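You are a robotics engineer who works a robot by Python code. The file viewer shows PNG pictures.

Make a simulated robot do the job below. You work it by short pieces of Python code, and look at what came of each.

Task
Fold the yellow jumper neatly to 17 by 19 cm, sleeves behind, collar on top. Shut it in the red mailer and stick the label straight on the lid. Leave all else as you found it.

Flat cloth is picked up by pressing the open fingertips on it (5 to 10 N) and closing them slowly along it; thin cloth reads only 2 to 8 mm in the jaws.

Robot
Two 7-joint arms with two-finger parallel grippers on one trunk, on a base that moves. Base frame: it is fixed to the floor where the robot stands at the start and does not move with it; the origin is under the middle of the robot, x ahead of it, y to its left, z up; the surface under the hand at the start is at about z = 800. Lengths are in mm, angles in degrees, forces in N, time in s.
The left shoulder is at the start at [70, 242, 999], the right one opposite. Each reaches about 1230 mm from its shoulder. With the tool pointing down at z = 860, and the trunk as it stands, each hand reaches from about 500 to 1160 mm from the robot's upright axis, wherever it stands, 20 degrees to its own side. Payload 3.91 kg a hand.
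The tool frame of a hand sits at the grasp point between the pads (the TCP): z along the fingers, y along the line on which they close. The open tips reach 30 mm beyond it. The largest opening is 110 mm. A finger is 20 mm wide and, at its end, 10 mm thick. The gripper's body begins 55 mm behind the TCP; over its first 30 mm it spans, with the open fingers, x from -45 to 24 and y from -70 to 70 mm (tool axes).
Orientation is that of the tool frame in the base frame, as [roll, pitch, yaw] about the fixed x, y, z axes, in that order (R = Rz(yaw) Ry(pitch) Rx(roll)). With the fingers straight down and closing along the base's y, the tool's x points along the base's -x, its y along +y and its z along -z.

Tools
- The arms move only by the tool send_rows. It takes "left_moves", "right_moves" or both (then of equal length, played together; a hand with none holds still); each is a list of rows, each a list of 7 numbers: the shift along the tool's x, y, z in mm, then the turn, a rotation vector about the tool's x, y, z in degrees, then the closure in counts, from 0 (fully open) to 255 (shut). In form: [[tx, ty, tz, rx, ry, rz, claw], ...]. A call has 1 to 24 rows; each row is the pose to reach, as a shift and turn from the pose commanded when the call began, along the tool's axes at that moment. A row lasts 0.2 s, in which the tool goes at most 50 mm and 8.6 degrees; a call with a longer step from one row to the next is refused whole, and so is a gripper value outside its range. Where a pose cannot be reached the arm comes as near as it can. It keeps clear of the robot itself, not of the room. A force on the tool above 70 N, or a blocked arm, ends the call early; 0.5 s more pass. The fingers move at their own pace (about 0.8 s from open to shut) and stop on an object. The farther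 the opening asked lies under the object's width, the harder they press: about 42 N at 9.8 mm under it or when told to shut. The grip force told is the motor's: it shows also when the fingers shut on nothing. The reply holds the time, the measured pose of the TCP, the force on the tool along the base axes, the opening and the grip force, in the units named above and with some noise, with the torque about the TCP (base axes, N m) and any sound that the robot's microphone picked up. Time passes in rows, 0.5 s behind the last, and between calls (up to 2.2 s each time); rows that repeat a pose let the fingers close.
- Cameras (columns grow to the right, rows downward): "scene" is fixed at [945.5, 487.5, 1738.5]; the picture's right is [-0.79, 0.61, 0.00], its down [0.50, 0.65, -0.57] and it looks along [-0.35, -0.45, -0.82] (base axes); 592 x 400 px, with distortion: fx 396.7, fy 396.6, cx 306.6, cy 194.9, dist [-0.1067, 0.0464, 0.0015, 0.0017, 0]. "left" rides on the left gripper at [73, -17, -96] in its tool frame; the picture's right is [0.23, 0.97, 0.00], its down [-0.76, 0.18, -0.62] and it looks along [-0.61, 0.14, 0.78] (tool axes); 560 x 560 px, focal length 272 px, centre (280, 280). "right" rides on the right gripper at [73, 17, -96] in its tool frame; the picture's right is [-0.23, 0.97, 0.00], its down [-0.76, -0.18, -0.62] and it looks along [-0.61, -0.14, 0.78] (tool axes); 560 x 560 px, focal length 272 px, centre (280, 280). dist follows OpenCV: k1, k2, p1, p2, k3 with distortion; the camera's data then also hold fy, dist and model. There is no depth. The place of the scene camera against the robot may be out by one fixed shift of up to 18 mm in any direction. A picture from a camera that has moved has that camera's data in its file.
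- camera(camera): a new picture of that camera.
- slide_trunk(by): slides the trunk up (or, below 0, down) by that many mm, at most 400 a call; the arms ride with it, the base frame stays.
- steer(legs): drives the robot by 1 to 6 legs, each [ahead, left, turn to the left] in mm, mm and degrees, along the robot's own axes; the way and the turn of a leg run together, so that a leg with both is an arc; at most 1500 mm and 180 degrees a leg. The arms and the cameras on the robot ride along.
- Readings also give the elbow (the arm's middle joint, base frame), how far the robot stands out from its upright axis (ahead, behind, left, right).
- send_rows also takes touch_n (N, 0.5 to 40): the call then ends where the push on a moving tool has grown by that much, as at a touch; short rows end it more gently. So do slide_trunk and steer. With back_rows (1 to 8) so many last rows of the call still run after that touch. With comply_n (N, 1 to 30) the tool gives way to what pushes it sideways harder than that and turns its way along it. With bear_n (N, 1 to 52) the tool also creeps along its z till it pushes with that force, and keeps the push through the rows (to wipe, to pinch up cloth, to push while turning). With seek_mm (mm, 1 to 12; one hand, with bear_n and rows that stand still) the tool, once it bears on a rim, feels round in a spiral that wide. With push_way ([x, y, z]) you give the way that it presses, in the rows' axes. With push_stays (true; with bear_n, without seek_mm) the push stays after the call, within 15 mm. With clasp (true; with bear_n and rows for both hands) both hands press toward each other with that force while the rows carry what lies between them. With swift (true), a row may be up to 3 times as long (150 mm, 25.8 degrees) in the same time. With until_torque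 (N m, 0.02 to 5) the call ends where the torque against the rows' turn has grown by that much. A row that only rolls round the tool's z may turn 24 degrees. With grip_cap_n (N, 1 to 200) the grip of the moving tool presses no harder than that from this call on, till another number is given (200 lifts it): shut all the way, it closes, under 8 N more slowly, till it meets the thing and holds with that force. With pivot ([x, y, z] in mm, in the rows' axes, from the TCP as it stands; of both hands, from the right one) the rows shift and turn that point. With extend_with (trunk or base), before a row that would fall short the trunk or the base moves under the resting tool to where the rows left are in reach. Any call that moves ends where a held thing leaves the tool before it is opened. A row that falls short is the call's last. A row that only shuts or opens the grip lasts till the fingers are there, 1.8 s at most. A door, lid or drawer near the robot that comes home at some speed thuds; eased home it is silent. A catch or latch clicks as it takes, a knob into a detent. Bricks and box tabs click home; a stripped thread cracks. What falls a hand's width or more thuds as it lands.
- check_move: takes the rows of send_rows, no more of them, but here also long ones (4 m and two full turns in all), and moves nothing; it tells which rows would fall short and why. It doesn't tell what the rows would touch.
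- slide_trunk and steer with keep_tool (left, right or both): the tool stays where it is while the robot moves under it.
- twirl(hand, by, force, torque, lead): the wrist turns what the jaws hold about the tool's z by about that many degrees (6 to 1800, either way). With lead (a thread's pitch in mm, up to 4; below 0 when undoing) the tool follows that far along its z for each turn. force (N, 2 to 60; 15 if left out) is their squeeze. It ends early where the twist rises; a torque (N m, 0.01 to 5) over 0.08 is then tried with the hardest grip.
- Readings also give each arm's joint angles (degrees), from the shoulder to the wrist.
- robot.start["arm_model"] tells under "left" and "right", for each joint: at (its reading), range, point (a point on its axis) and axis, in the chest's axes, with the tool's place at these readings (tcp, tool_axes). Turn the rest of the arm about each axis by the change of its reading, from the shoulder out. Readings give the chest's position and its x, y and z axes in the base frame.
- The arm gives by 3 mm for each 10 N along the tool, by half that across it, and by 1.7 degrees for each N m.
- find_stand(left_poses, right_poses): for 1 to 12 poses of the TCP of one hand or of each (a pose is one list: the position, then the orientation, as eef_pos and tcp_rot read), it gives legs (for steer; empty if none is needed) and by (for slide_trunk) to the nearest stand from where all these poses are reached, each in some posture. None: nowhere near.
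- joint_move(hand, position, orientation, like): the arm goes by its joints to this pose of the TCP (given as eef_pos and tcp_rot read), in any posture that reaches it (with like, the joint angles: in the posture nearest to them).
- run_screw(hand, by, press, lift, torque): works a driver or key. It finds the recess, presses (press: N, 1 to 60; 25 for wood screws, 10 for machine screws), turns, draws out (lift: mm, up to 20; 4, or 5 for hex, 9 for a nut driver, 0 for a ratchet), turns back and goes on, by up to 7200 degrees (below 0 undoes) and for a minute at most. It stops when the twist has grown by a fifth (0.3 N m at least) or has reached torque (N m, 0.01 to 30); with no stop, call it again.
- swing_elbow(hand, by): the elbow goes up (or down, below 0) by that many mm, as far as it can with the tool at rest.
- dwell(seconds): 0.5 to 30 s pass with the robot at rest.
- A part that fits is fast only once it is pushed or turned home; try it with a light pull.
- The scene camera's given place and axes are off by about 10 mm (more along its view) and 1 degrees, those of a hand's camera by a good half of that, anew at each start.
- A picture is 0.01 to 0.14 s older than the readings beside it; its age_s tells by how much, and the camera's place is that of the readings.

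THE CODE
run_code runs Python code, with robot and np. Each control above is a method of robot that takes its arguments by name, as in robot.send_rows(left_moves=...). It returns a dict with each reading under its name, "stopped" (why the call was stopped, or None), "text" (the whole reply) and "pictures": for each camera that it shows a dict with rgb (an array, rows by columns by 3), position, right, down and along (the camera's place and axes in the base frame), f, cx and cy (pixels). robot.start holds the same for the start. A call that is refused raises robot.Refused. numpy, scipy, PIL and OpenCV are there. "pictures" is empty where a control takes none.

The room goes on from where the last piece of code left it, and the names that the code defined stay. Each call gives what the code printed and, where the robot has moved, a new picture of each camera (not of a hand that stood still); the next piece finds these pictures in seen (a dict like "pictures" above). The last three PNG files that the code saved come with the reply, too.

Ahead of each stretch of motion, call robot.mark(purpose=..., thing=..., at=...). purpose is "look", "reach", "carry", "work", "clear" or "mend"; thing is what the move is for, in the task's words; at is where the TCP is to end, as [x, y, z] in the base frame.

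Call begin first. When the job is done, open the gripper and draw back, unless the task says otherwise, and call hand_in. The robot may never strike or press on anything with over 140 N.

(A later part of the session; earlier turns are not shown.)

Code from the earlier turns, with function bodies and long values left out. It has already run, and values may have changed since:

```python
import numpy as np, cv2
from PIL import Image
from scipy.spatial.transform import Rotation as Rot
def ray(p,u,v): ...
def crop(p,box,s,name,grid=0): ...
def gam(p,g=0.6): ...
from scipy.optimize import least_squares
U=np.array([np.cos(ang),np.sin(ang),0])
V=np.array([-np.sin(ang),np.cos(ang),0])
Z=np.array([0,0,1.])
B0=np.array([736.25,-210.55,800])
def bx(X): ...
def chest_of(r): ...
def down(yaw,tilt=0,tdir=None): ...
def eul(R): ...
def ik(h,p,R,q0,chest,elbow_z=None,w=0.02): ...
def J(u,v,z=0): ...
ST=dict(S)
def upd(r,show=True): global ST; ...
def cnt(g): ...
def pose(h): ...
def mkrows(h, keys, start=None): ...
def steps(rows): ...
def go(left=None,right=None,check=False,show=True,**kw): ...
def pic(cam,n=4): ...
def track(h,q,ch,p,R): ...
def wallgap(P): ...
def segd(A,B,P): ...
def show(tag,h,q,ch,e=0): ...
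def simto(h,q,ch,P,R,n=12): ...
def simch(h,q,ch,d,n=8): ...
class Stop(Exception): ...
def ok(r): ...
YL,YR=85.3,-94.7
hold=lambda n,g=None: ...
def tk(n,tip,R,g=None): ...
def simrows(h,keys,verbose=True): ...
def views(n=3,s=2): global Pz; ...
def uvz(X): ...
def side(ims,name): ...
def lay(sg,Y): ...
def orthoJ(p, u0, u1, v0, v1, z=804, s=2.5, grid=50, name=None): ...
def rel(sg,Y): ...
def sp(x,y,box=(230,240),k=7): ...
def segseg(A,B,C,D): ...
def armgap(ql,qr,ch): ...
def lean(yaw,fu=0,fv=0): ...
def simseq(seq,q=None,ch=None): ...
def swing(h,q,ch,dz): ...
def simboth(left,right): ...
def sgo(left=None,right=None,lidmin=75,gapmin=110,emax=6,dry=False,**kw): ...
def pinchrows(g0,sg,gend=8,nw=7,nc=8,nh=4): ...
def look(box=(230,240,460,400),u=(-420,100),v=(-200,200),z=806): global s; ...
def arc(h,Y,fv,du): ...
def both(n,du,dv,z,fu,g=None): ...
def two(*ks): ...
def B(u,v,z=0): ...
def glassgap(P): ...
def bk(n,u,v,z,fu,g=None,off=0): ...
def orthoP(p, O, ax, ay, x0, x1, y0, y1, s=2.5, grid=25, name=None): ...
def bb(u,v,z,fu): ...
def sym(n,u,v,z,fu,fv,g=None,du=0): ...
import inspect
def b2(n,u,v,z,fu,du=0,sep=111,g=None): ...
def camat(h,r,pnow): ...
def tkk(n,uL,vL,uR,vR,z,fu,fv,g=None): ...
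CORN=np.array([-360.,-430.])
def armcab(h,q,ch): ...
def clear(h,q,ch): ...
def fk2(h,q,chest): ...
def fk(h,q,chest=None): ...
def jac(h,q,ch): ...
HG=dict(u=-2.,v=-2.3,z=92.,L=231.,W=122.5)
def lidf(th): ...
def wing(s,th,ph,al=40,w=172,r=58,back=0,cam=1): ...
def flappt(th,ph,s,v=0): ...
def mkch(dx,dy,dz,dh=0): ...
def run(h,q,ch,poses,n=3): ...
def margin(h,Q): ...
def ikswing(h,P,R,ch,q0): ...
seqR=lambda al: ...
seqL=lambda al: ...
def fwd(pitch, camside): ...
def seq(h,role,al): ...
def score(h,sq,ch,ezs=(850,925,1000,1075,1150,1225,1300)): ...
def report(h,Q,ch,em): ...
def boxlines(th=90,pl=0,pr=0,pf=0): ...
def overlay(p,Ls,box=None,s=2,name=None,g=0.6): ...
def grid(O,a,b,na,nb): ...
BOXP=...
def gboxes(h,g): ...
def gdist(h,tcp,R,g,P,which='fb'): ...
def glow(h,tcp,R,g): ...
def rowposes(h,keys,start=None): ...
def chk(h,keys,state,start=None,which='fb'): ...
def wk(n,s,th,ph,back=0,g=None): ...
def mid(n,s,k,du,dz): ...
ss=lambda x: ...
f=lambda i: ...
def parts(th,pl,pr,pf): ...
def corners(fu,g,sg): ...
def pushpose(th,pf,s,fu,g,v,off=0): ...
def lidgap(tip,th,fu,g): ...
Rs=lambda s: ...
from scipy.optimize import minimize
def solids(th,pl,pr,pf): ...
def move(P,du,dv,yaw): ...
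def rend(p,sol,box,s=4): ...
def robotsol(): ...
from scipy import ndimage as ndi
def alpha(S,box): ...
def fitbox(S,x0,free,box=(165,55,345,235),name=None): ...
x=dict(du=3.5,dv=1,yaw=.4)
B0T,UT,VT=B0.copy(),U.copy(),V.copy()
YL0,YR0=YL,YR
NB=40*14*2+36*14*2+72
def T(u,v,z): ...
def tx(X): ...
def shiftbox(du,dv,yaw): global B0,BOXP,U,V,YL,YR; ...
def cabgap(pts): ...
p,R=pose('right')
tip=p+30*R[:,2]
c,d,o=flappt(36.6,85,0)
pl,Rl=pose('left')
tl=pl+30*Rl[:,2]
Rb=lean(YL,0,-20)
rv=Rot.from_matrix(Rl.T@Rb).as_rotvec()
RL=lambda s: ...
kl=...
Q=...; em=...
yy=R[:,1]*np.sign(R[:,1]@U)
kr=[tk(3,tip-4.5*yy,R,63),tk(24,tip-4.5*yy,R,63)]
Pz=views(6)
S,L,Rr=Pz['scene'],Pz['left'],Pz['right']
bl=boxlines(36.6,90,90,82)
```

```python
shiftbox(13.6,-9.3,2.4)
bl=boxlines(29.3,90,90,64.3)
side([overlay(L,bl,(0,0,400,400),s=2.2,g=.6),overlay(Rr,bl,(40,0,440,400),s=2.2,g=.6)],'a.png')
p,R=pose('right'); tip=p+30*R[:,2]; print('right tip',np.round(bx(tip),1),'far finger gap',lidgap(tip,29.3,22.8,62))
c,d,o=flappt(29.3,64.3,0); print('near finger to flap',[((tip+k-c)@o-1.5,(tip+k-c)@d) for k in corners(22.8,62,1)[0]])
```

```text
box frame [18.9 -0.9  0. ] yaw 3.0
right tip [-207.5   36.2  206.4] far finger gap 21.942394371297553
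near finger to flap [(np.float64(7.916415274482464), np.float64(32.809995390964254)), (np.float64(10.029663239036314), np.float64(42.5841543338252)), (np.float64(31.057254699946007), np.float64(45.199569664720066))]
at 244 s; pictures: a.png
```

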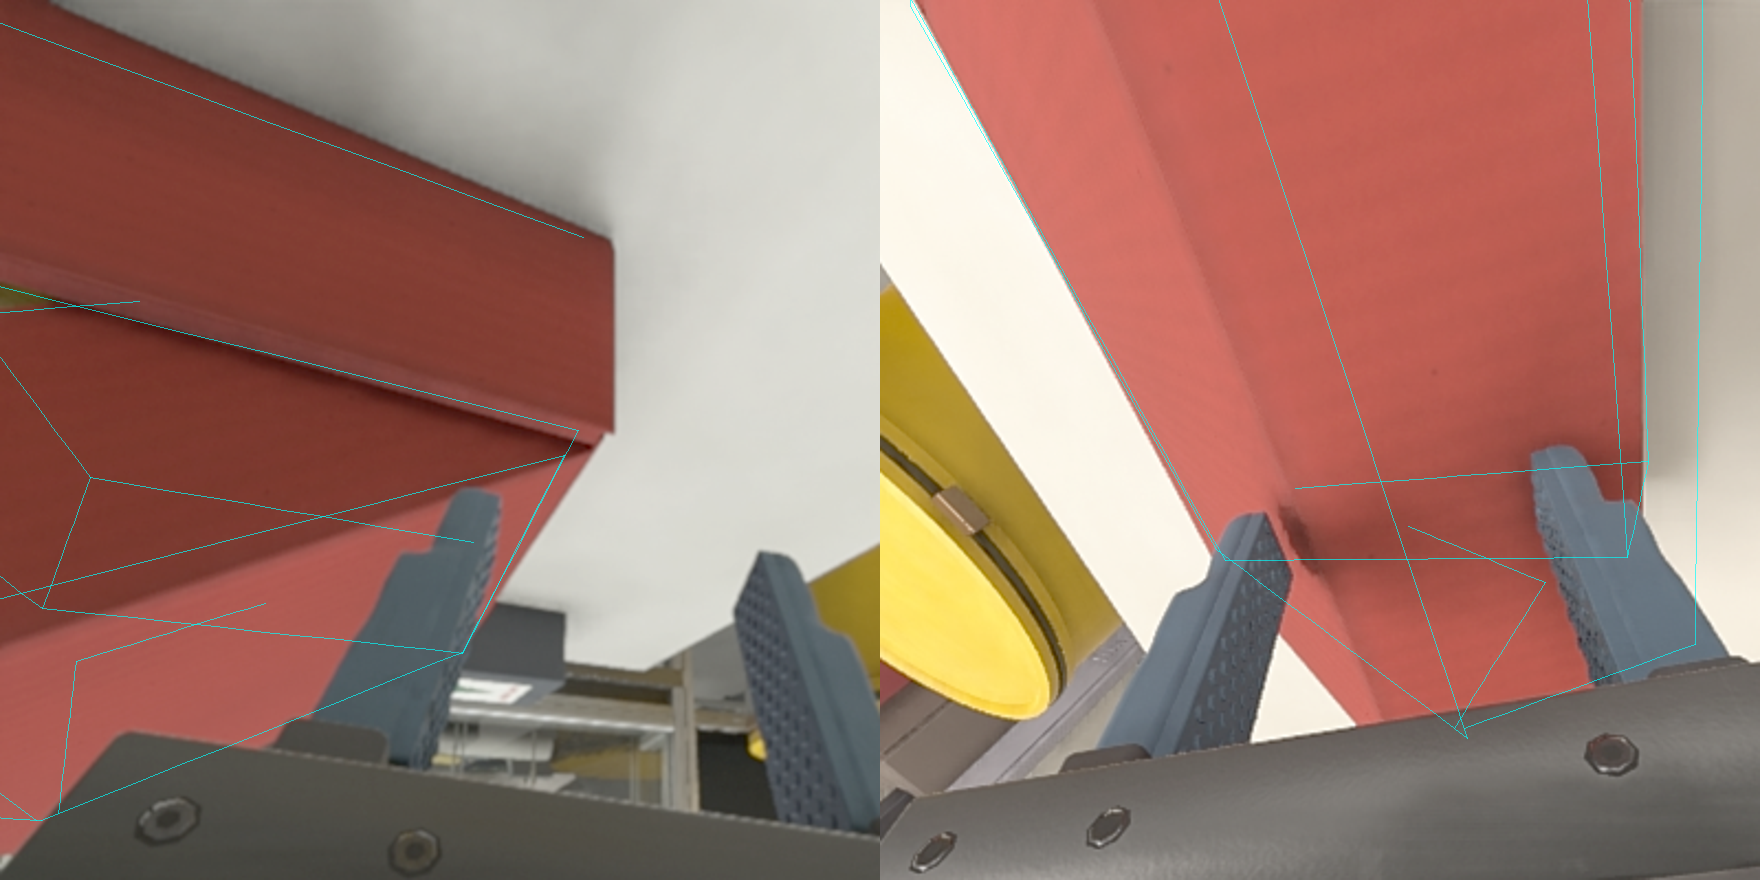

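```python
def feats(th,pf):
    H,ew,n=lidf(th); W=HG['W']; c,d,o=flappt(th,pf,0)
    return dict(blb=B(0,131,0),blt=B(0,131,90),brt=B(0,-134.5,90),brb=B(0,-134.5,0),flb=B(-239,131,0),flt=B(-239,131,90),frt=B(-239,-134.5,90),frb=B(-239,-134.5,0),
        hl=H+W*V-1*n,hr=H-W*V-1*n,cl=c+W*V+(o-n)*1.0,cr=c-W*V+(o-n)*1.0,tl=c+79*d+96*V+1.3*o,tr=c+79*d-96*V+1.3*o)
def fitf(obs,x0,free,wS=1.0):
    x=dict(x0)
    def res(z):
        x.update(zip(free,z)); F={k:move(v[None],x['du'],x['dv'],x['yaw'])[0] for k,v in feats(x['th'],x['pf']).items()}; r=[]
        for p,k,u,v in obs:
            d=ray(p,u,v); d=d/np.linalg.norm(d); w=0.5*wS if 'dist' in p else 1
            if isinstance(k,str): e=F[k]-p['position']; e=e-(e@d)*d; r+=[w*(e@p['right']),w*(e@p['down'])]
            else: a,b=F[k[0]],F[k[1]]; m=np.cross(d,b-a); r.append(w*(a-p['position'])@m/np.linalg.norm(m))
        return np.array(r)
    s=least_squares(res,[x0[k] for k in free]); r=res(s.x); print(np.round(r,1)); return {k:round(float(v),2) for k,v in x.items()}
obs=[(L,'blb',277.7,110),(L,'blt',278.6,196),(L,('blb','flb'),22.3,0),(L,('blt','flt'),0,116),(L,('hl','cl'),0,297),(L,('hl','hr'),227,271.5),
     (Rr,('hl','hr'),56.4,0),(Rr,('hl','hr'),192,250),(Rr,('cl','cr'),138.2,0),(Rr,('cl','cr'),266,327),(Rr,('hl','cl'),257,330),(Rr,('tl','tr'),386.4,0),(Rr,('tl','tr'),386.4,220),
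     (S,'blb',228.2,218.3),(S,'brt',182.6,137.8),(S,'cr',237.7,80.3),(S,'cl',282.2,132.3)]
x=fitf(obs,dict(du=0,dv=0,yaw=0,th=32,pf=70),['du','dv','yaw','th','pf']); print(x)
```

```text
[-0.5 -1.7 -1.4  0.   0.1 -0.6 -0.1  1.1 -2.6 -5.8 -0.4  1.2  1.   0.2
 -0.2  0.7 -0.2  0.9 -1.4  0.6 -2.   1.4  0.2]
{'du': 3.67, 'dv': 9.46, 'yaw': -2.5, 'th': 33.49, 'pf': 64.34}
at 244 s; pictures: none, as the robot has not moved
```

```python
x=fitf([o for i,o in enumerate(obs) if i not in (6,7)],x,['du','dv','yaw','th','pf']); print(x)
shiftbox(x['du'],x['dv'],x['yaw']); TH,PF=x['th'],x['pf']
bl=boxlines(TH,90,90,PF)
side([overlay(L,bl,(0,0,400,400),s=2.2,g=.6),overlay(Rr,bl,(40,0,440,400),s=2.2,g=.6)],'a.png')
p,R=pose('right'); tip=p+30*R[:,2]; print('right tip',np.round(bx(tip),1),'far finger gap',lidgap(tip,TH,22.8,62))
c,d,o=flappt(TH,PF,0); print('near finger to flap',np.round([((tip+k-c)@o-1.5,(tip+k-c)@d) for k in corners(22.8,62,1)[0]],1))
Rb=lean(YL,0,-20)
kl=[tk(4,B(58,118,118),lean(YL,1,-24),60),tk(8,B(58,52,66),Rb,60),tk(10,B(55,32,55),Rb,60),tk(13,B(47.5,30,54),Rb,60)]
chk('left',kl,(TH,90,90,PF)); chk('left',kl,(TH,90,90,PF),which='b'); chk('left',kl[:2],(TH,90,90,PF)); sgo(kl,None,dry=True)
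```

```text
[ 0.8 -1.2 -0.1  0.5 -0.2 -0.8 -0.2 -0.4 -0.5  1.2  0.7  0.1 -0.1 -0.
  0.1  0.1 -1.1  0.1 -1.5  0.9  0.6]
{'du': 5.31, 'dv': 9.1, 'yaw': -2.45, 'th': 33.17, 'pf': 62.48}
box frame [24.   3.4  0. ] yaw 0.55
right tip [-214.    23.1  206.4] far finger gap 3.7288959785883096
near finger to flap [[ 0.1 52.9]
 [ 1.2 62.8]
 [21.9 67.5]]
 chk left fb {'lid': (1, 13), 'wl': (25, 5), 'wr': (147, 13), 'flap': (138, 1), 'box': (0, 13), 'low': (50, 12)}
 chk left b {'lid': (16, 13), 'wl': (35, 8), 'wr': (152, 13), 'flap': (138, 1), 'box': (34, 13), 'low': (50, 12)}
 chk left fb {'lid': (11, 8), 'wl': (25, 5), 'wr': (169, 8), 'flap': (138, 1), 'box': (10, 8), 'low': (62, 8)}
sim left steps 28.7 5.2 q [62, 5, -79, 33, 85, -59, -57] elb [452, 198, 1243] wall 415 lid 11 err 0.2
arm gap 244
at 244 s; pictures: a.png
```

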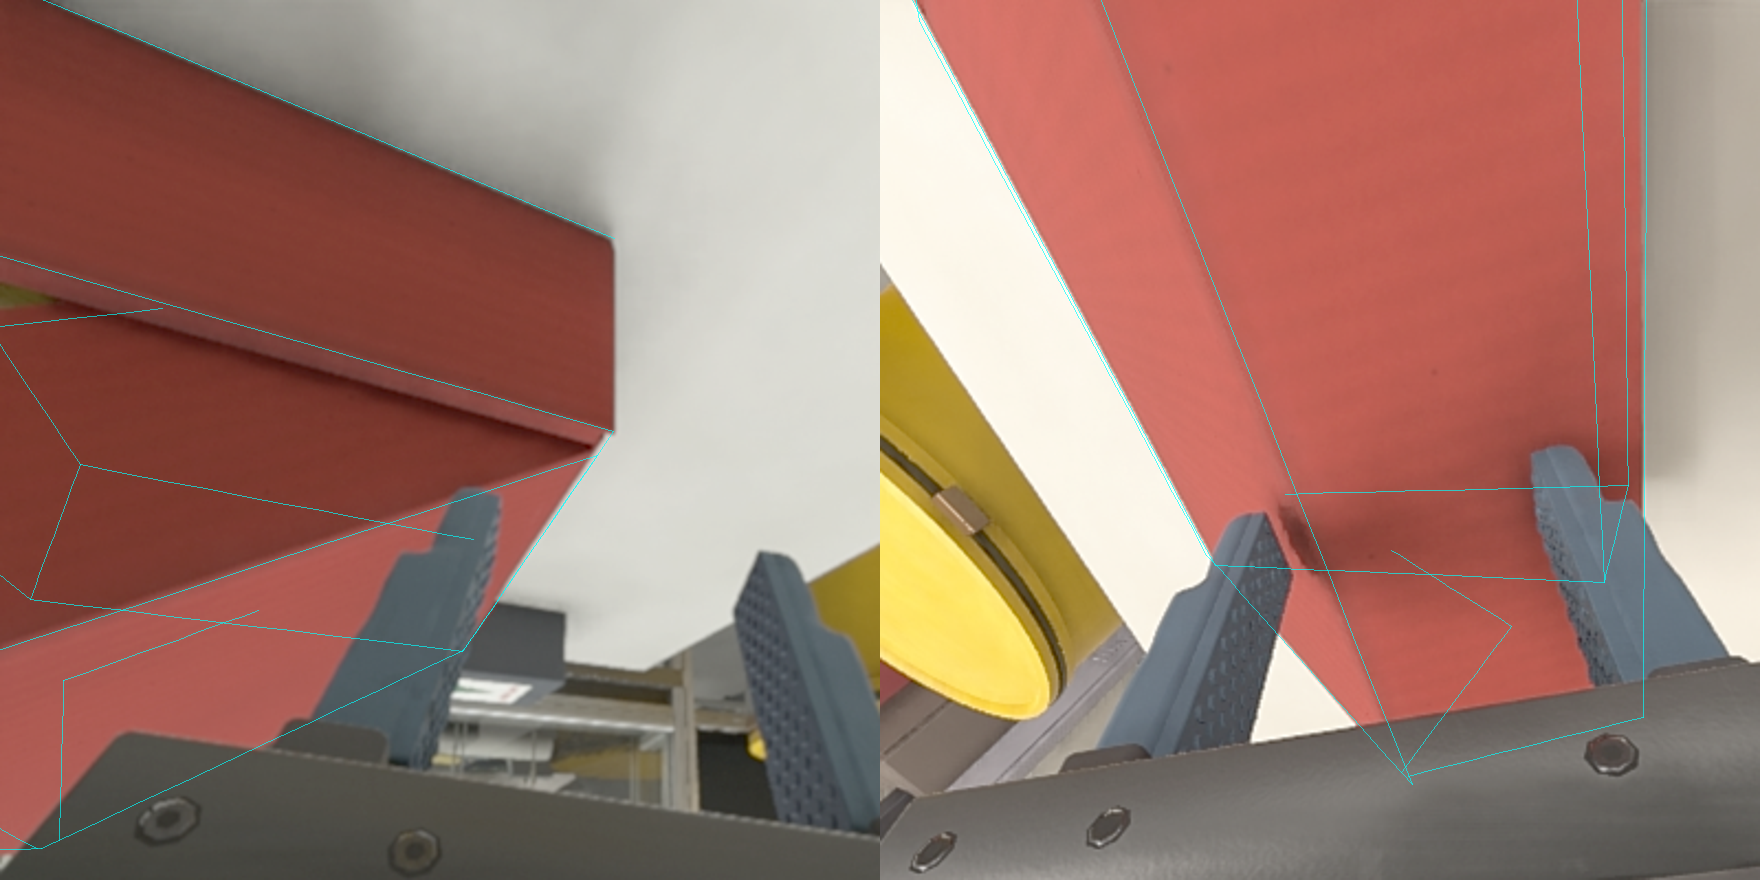

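```python
def wedge(th,pf,s,fu,v,clr=1.5,du=0):
    lo,hi=20,108
    for _ in range(30):
        g=(lo+hi)/2; t,R=pushpose(th,pf,s,fu,g,v)
        if lidgap(t,th,fu,g)>clr: hi=g
        else: lo=g
    return t+du*U,R,g
def wedgeg(th,pf,s,fu,v,g,du=0):
    t,R=pushpose(th,pf,s,fu,g,v); return t+du*U,R,g
for th,pf,s,fu in ((33.2,62.5,58,22.8),(33.5,75,57,22.8),(33.5,90,56,22.8),(31,100,55,23),(27,105,54,25),(22,106,53,28),(16,104,52,31)):
    t,R,g=wedge(th,pf,s,fu,23); print(th,pf,np.round(bx(t)),round(g,1),'gap at g=62:',round(lidgap(pushpose(th,pf,s,fu,62,23)[0],th,fu,62),1),'flap tip',bx(flappt(th,pf,79)[0]))
```

```text
33.2 62.5 [-215.   22.  206.] 59.5 gap at g=62: 3.6 flap tip [-264.5   -1.4  180.4]
33.5 75 [-206.   22.  199.] 63.8 gap at g=62: -0.0 flap tip [-254.1   -1.4  167.7]
33.5 90 [-194.   22.  190.] 65.9 gap at g=62: -1.8 flap tip [-238.6   -1.4  154.2]
31 100 [-190.   22.  177.] 66.8 gap at g=62: -2.3 flap tip [-228.7   -1.4  137.7]
27 105 [-190.   22.  162.] 66.8 gap at g=62: -2.3 flap tip [-224.6   -1.4  120.1]
22 106 [-194.   22.  145.] 67.5 gap at g=62: -2.7 flap tip [-224.9   -1.4  100.3]
16 104 [-198.   22.  125.] 70.0 gap at g=62: -4.3 flap tip [-227.3   -1.4   77. ]
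at 244 s; pictures: none, as the robot has not moved
```

```python
kl=[tk(4,B(58,118,118),lean(YL,1,-24),60),tk(8,B(58,52,66),Rb,60),tk(10,B(54,32,55),Rb,60),tk(13,B(46,30,54),Rb,60)]
kr=[(9,*pose('right'),63),tk(13,*wedgeg(TH,PF,58,22.8,23,66.5))]
for i in range(14,25):
    x_=(i-13)/11; du=-22*x_
    kl.append(tk(i,B(46+du,30,54),Rb,60)); kr.append(tk(i,*wedgeg(TH+0.3*x_,PF+(91-PF)*x_,58-2*x_,22.8,23,66.5,du)))
robot.mark(purpose='work',thing='red mailer',at=kr[-1][1].tolist())
sgo(kl,kr,lidmin=0)
print([ (ST[h+'_torque']) for h in ('left','right')])
shiftbox(-22,0,0)
Pz=views(6); S,L,Rr=Pz['scene'],Pz['left'],Pz['right']
bl=boxlines(33.5,90,90,91)
side([overlay(L,bl,s=1.6,g=.6),overlay(Rr,bl,s=1.6,g=.6)],'a.png'); overlay(S,bl,(160,35,350,235),4.5,'b.png')
```

```text
sim left steps 28.7 5.2 q [62, 9, -81, 41, 83, -58, -51] elb [456, 232, 1236] wall 415 lid 3 err 0.1
sim right steps 2.0 0.3 q [47, 36, -68, 109, 37, -80, -36] elb [102, -520, 1183] wall 259 lid 205 err 0.0
arm gap 244
t 248.8 stopped: None
  left [789.3, -171.9, 882.3] [179.7, 19.8, 85.7] F [4.8, 0.3, -0.6] gap 59.4 0.0 q [61, 8, -80, 41, 83, -58, -52] elb [450.0, 233.0, 1236.0]
  right [534.6, -172.1, 1016.9] [-157.5, 0.2, -94.1] F [-3.3, 0.2, 2.8] gap 66.4 1.1 q [46, 36, -68, 108, 37, -80, -36] elb [97.0, -516.0, 1185.0]
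   left joints allow a turn about the tool's z of: [110.0, -230.0] | right joints allow a turn about the tool's z of: [220.0, -180.0] | robot x, y, heading: [-153.2, 110.2, -15.7] | stops so far: 2
[[-0.06, -0.08, 0.02], [-0.05, 0.23, 0.0]]
box frame [2.  3.1 0. ] yaw 0.55
at 249 s; pictures: scene, right, left, a.png, b.png
```

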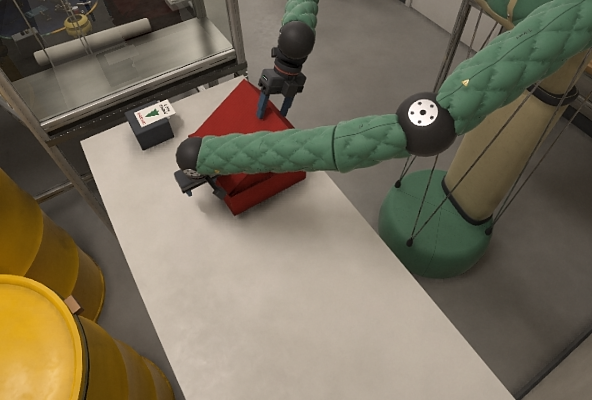

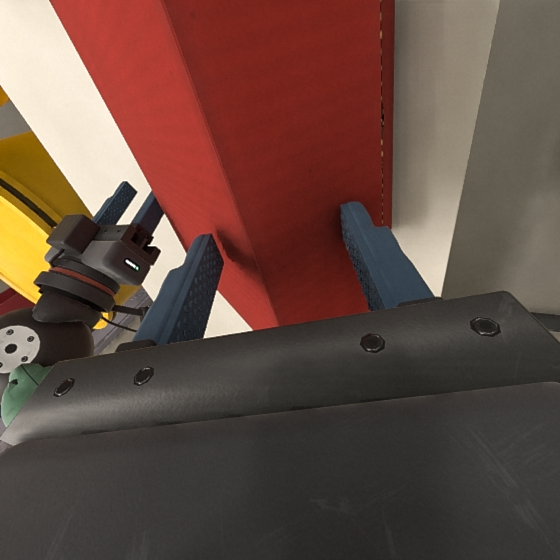

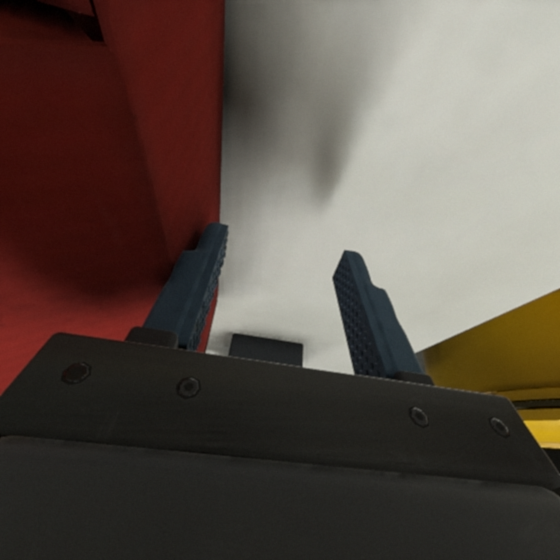

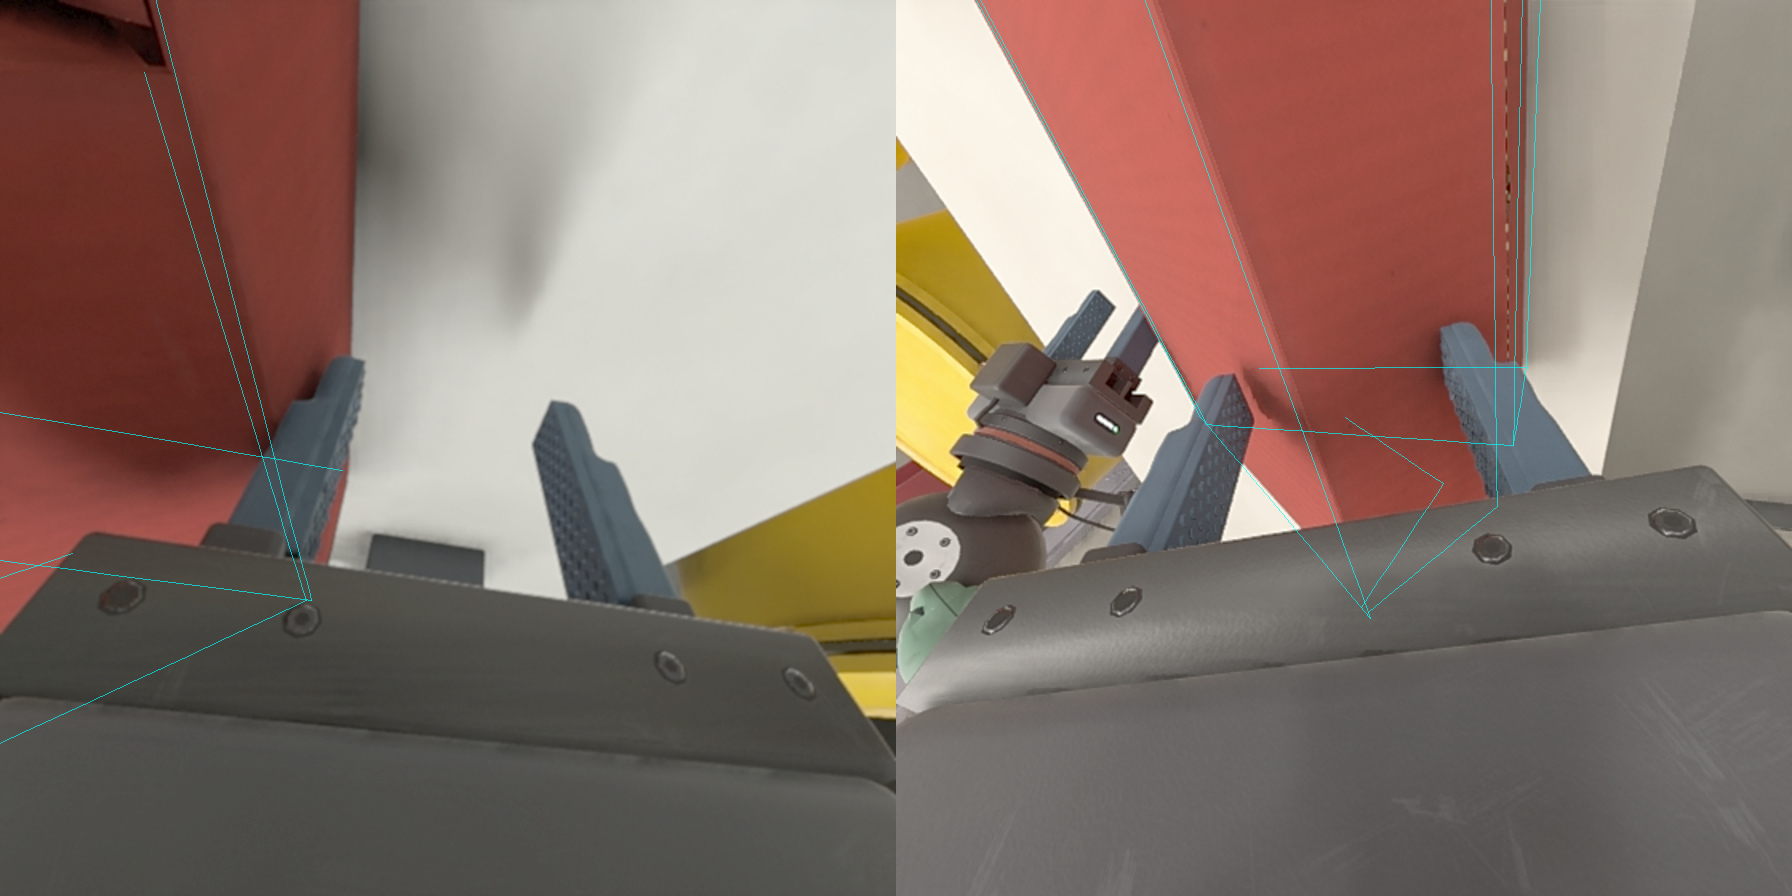

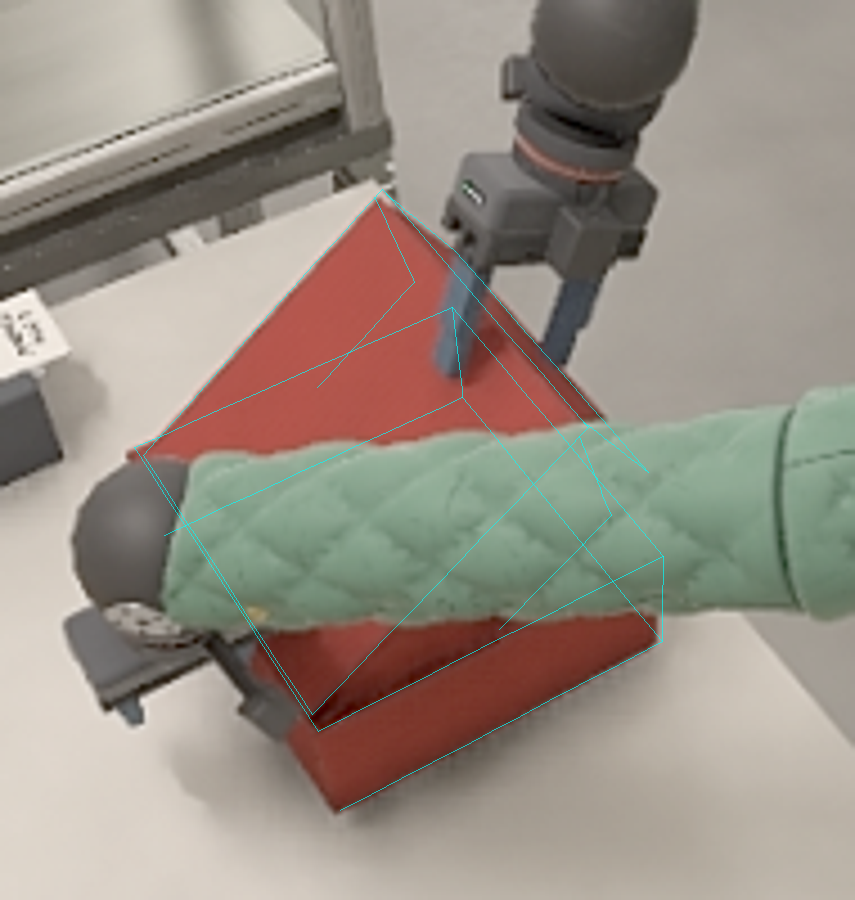

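```python
side([crop(gam(Rr),(360,0,410,120),7,None,10),crop(gam(Rr),(360,120,410,240),7,None,10),crop(gam(Rr),(140,0,200,120),7,None,10)],'a.png')
obs=[(Rr,('cl','cr'),163.3,0),(Rr,('cl','cr'),278.3,326),(Rr,('tl','tr'),379.6,0),(Rr,('tl','tr'),381.4,225),(Rr,('flb','frb'),394.6,0),(Rr,('flb','frb'),392,226),(Rr,('hl','cl'),251,330),
     (L,('blb','brb'),224.5,0),(L,('blb','brb'),220,215),(S,'blb',160+336/4.5-.5,35+812/4.5-.5),(S,'flb',160+660/4.5-.5,35+645/4.5-.5),(S,'brt',160+127/4.5-.5,35+453/4.5-.5),(S,'cr',160+379/4.5-.5,35+198/4.5-.5)]
x=fitf(obs,dict(du=0,dv=0,yaw=0,th=33,pf=88),['du','dv','yaw','th','pf']); print(x)
```

```text
[-0.6  0.4  0.  -0.   0.5 -0.9 -0.4  0.  -0.2  0.7  1.  -0.5 -0.7  0.5
 -0.   0.4 -0.9]
{'du': 4.15, 'dv': 0.6, 'yaw': 0.64, 'th': 31.97, 'pf': 86.26}
at 249 s; pictures: a.png
```

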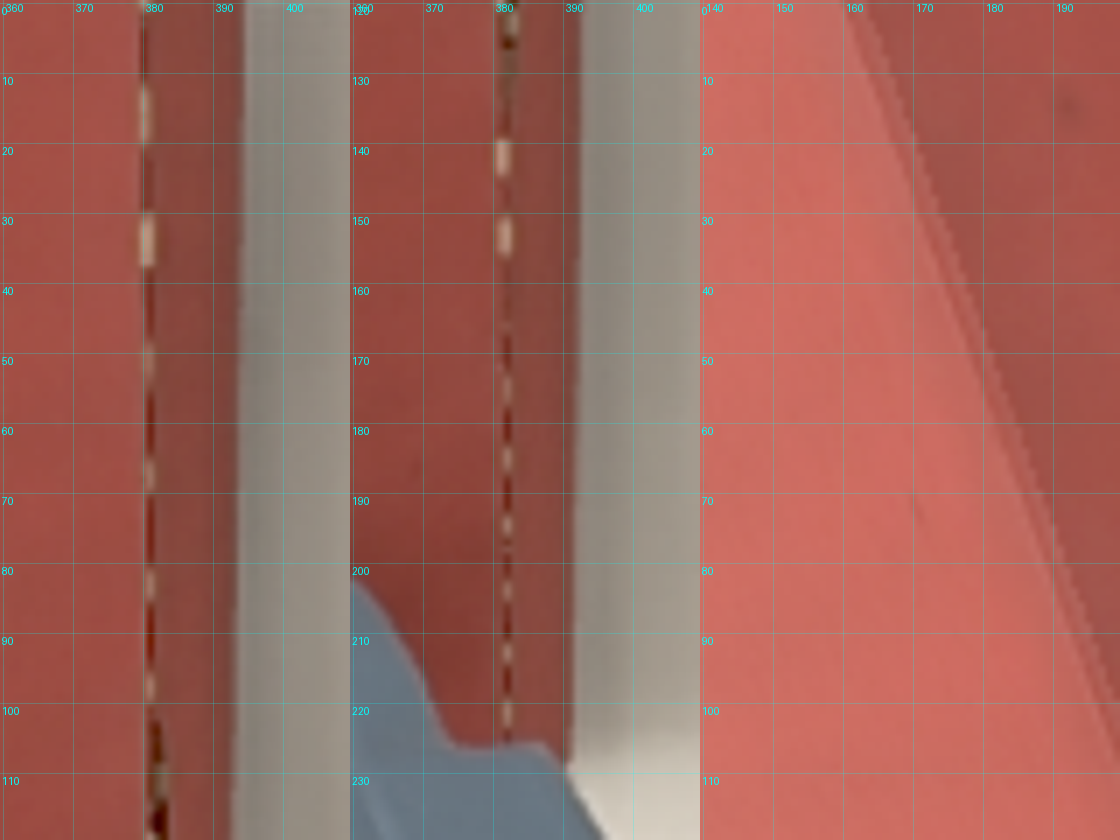

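```python
shiftbox(x['du'],x['dv'],x['yaw'])
p,R=pose('right'); tip=p+30*R[:,2]; print('right tip',np.round(bx(tip),1),'far gap',lidgap(tip,32,22.5,66.4))
c,d,o=flappt(32,86.3,0); print(np.round([((tip+k-c)@o-1.5,(tip+k-c)@d) for k in corners(22.5,66.4,1)[0]],1))
def wedge2(th,pf,fu,v,g,clr=0):
    lo,hi=20,78
    for _ in range(30):
        s=(lo+hi)/2; t,R=pushpose(th,pf,s,fu,g,v)
        if lidgap(t,th,fu,g)>clr: lo=s
        else: hi=s
    return t,R,g,s
path=[(4,31.5,95,22.5,2),(8,29,103,23,1),(12,24.5,108,26,0),(18,16.5,108,31,0)]
kr=[]
for n_,th,pf,fu,clr in path:
    t,R,g,s=wedge2(th,pf,fu,20,66.5,clr); kr.append(tk(n_,t,R,g)); print(th,pf,bx(t),round(s,1),'tip',bx(flappt(th,pf,79)[0]))
chk('right',kr,(16.5,90,90,108))
robot.mark(purpose='work',thing='red mailer',at=kr[-1][1].tolist())
sgo(None,kr,lidmin=0,touch_n=10)
print([ (ST[h+'_torque']) for h in ('left','right')])
Pz=views(6); S,L,Rr=Pz['scene'],Pz['left'],Pz['right']
bl=boxlines(16.5,90,90,106)
side([overlay(L,bl,s=1.6,g=.6),overlay(Rr,bl,s=1.6,g=.6)],'a.png'); overlay(S,bl,(160,35,350,235),4.5,'b.png')
```

```text
box frame [6.1 5.1 0. ] yaw 1.19
right tip [-198.4   21.   189.2] far gap 3.6301236811077473
[[ 1.  49.2]
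 [ 6.3 57.7]
 [27.  53.1]]
31.5 95 [-192.4   18.6  181.5] 54.1 tip [-234.6   -1.4  142.5]
29 103 [-189.3   18.6  169. ] 54.0 tip [-226.2   -1.4  128.5]
24.5 108 [-190.1   18.6  151.4] 54.6 tip [-221.6   -1.4  109.7]
16.5 108 [-195.6   18.6  125.5] 51.9 tip [-221.9   -1.4   78.9]
 chk right fb {'lid': (0, 7), 'wl': (74, 18), 'wr': (85, 18), 'flap': (0, 7), 'box': (14, 18), 'low': (103, 18)}
sim right steps 4.9 0.9 q [41, 37, -70, 106, 25, -70, -34] elb [71, -517, 1154] wall 261 lid 200 err 0.1
arm gap 246
t 252.8 stopped: None
  left [788.6, -172.1, 882.2] [179.8, 19.9, 85.8] F [3.0, 0.5, 0.5] gap 59.8 0.1 q [61, 8, -80, 41, 83, -58, -52] elb [450.0, 233.0, 1236.0]
  right [534.3, -174.4, 952.4] [-148.6, -0.1, -93.3] F [-2.8, 1.2, 3.1] gap 66.9 3.1 q [41, 37, -70, 106, 24, -70, -34] elb [66.0, -511.0, 1155.0]
   right joints allow a turn about the tool's z of: [200.0, -200.0] | robot x, y, heading: [-153.2, 110.2, -15.7] | stops so far: 2
[[-0.04, 0.0, 0.03], [0.0, -0.01, -0.03]]
at 253 s; pictures: scene, right, a.png, b.png
```

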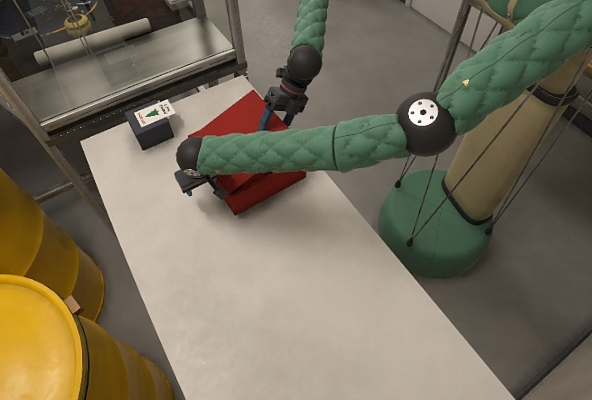

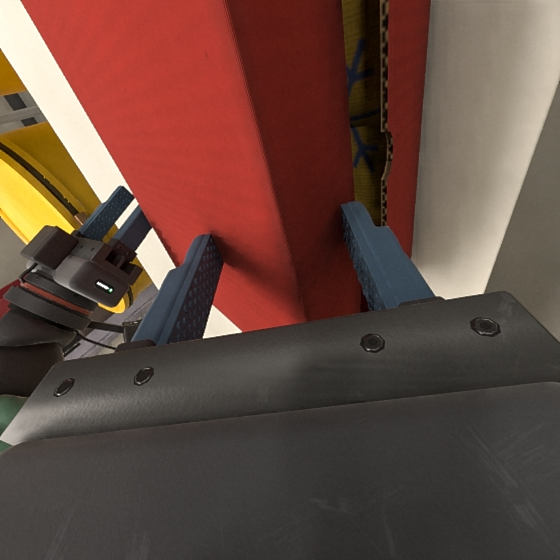

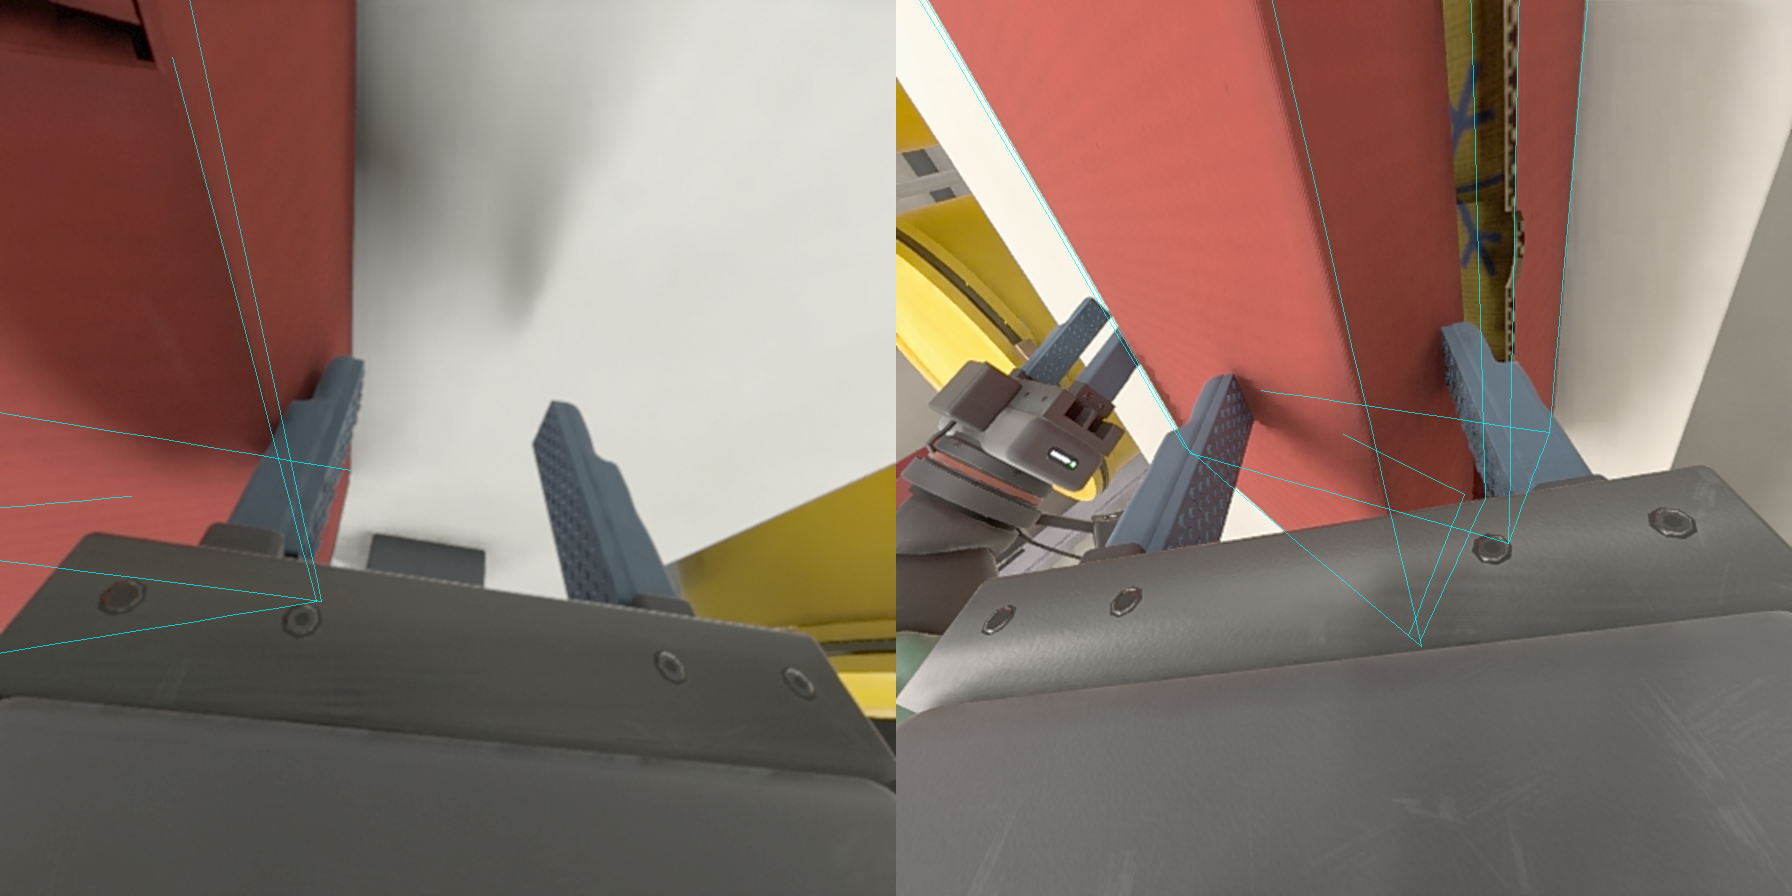

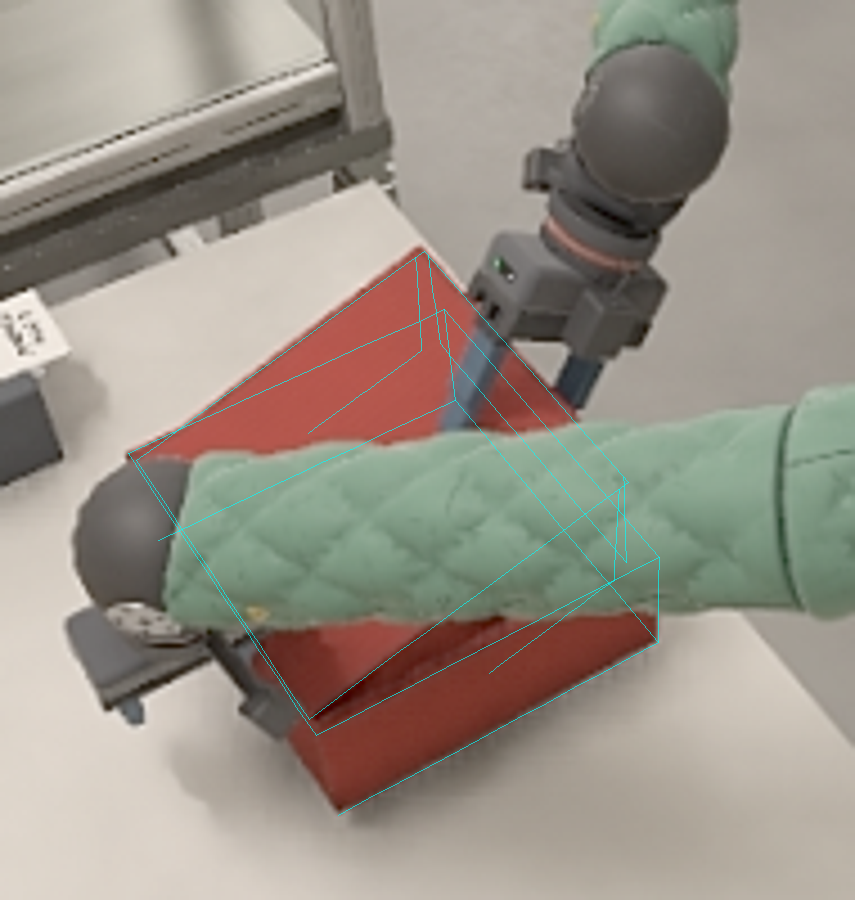

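```python
def farpose(th,w,fu,g,v,off=0):
    H,ew,n=lidf(th); cs,m=corners(fu,g,-1); tip=H+w*ew+v*V-cs[0]
    tip=tip-n*(1.5+off-min((tip+k-H)@(-n) for k in cs)); return tip,lean(YR,fu,0),g
t,R,g,s=wedge2(13.5,108,32,20,66.5,0)
H,ew,n=lidf(13.5); w0=(t+corners(32,66.5,-1)[0][0]-H)@ew; print('w',w0,s)
kr=[tk(3,t,R,g),tk(5,*farpose(12.5,w0,26,76,20)),tk(8,*farpose(10.5,w0,15,88,20)),tk(12,*farpose(6,w0,10,88,20)),tk(18,*farpose(-0.6,w0,10,88,20))]
chk('right',kr,(0,90,90,90))
robot.mark(purpose='work',thing='red mailer',at=kr[-1][1].tolist())
r=go(None,kr,check=True)
sgo(None,kr,dry=True)
```

```text
w 172.0427903849277 50.11623774282634
 chk right fb {'lid': (0, 18), 'wl': (92, 1), 'wr': (109, 18), 'flap': (1, 3), 'box': (2, 4), 'low': (74, 18)}
{'right_moves': (np.float64(5.3), np.float64(4.1))}
every row is in reach
sim right steps 5.3 4.1 q [44, 33, -71, 98, 44, -80, -42] elb [105, -496, 1156] wall 266 lid 208 err 0.2
arm gap 257
at 253 s; pictures: scene
```

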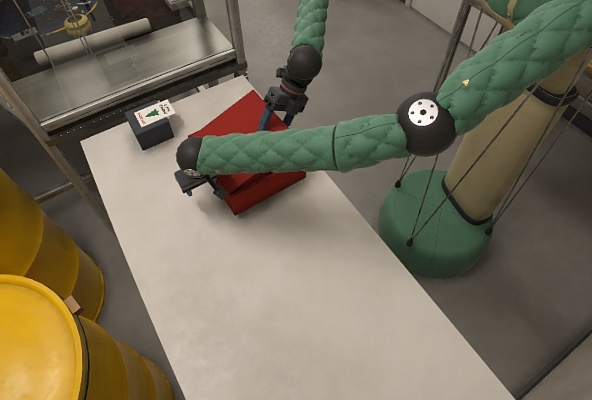

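```python
t,R,g,s=wedge2(14.3,108,31,20,66.5,0)
w0=174
kr=[tk(2,t,R,g),tk(4,*farpose(13.6,w0,24,74,20)),tk(7,*farpose(11.5,w0,14,86,20)),tk(11,*farpose(6.5,w0,10,86,20)),tk(17,*farpose(-0.6,w0+2,10,86,20))]
chk('right',kr,(0,90,90,90))
r=go(None,kr,touch_n=12)
print([ (ST[h+'_torque']) for h in ('left','right')])
Pz=views(6); S,L,Rr=Pz['scene'],Pz['left'],Pz['right']
bl=boxlines(0,90,90,90)
side([overlay(L,bl,s=1.6,g=.6),overlay(Rr,bl,s=1.6,g=.6)],'a.png'); crop(gam(S),(160,35,350,235),4.5,'b.png')
```

```text
chk right fb {'lid': (0, 17), 'wl': (92, 1), 'wr': (109, 17), 'flap': (4, 2), 'box': (7, 3), 'low': (75, 17)}
t 256.6 stopped: None
  left [787.9, -171.8, 881.6] [179.8, 19.8, 85.7] F [-0.2, 0.4, 0.0] gap 60.3 0.0 q [61, 8, -80, 41, 82, -58, -51] elb [450.0, 234.0, 1236.0]
  right [520.1, -173.5, 913.1] [-169.6, 0.0, -93.4] F [1.7, -0.9, 2.9] gap 86.9 0.5 q [44, 33, -71, 99, 44, -80, -41] elb [99.0, -493.0, 1160.0]
   right joints allow a turn about the tool's z of: [250.0, -160.0] | robot x, y, heading: [-153.2, 110.2, -15.7] | stops so far: 2
[[-0.03, -0.03, 0.02], [-0.01, -0.13, -0.05]]
at 257 s; pictures: scene, right, a.png, b.png
```

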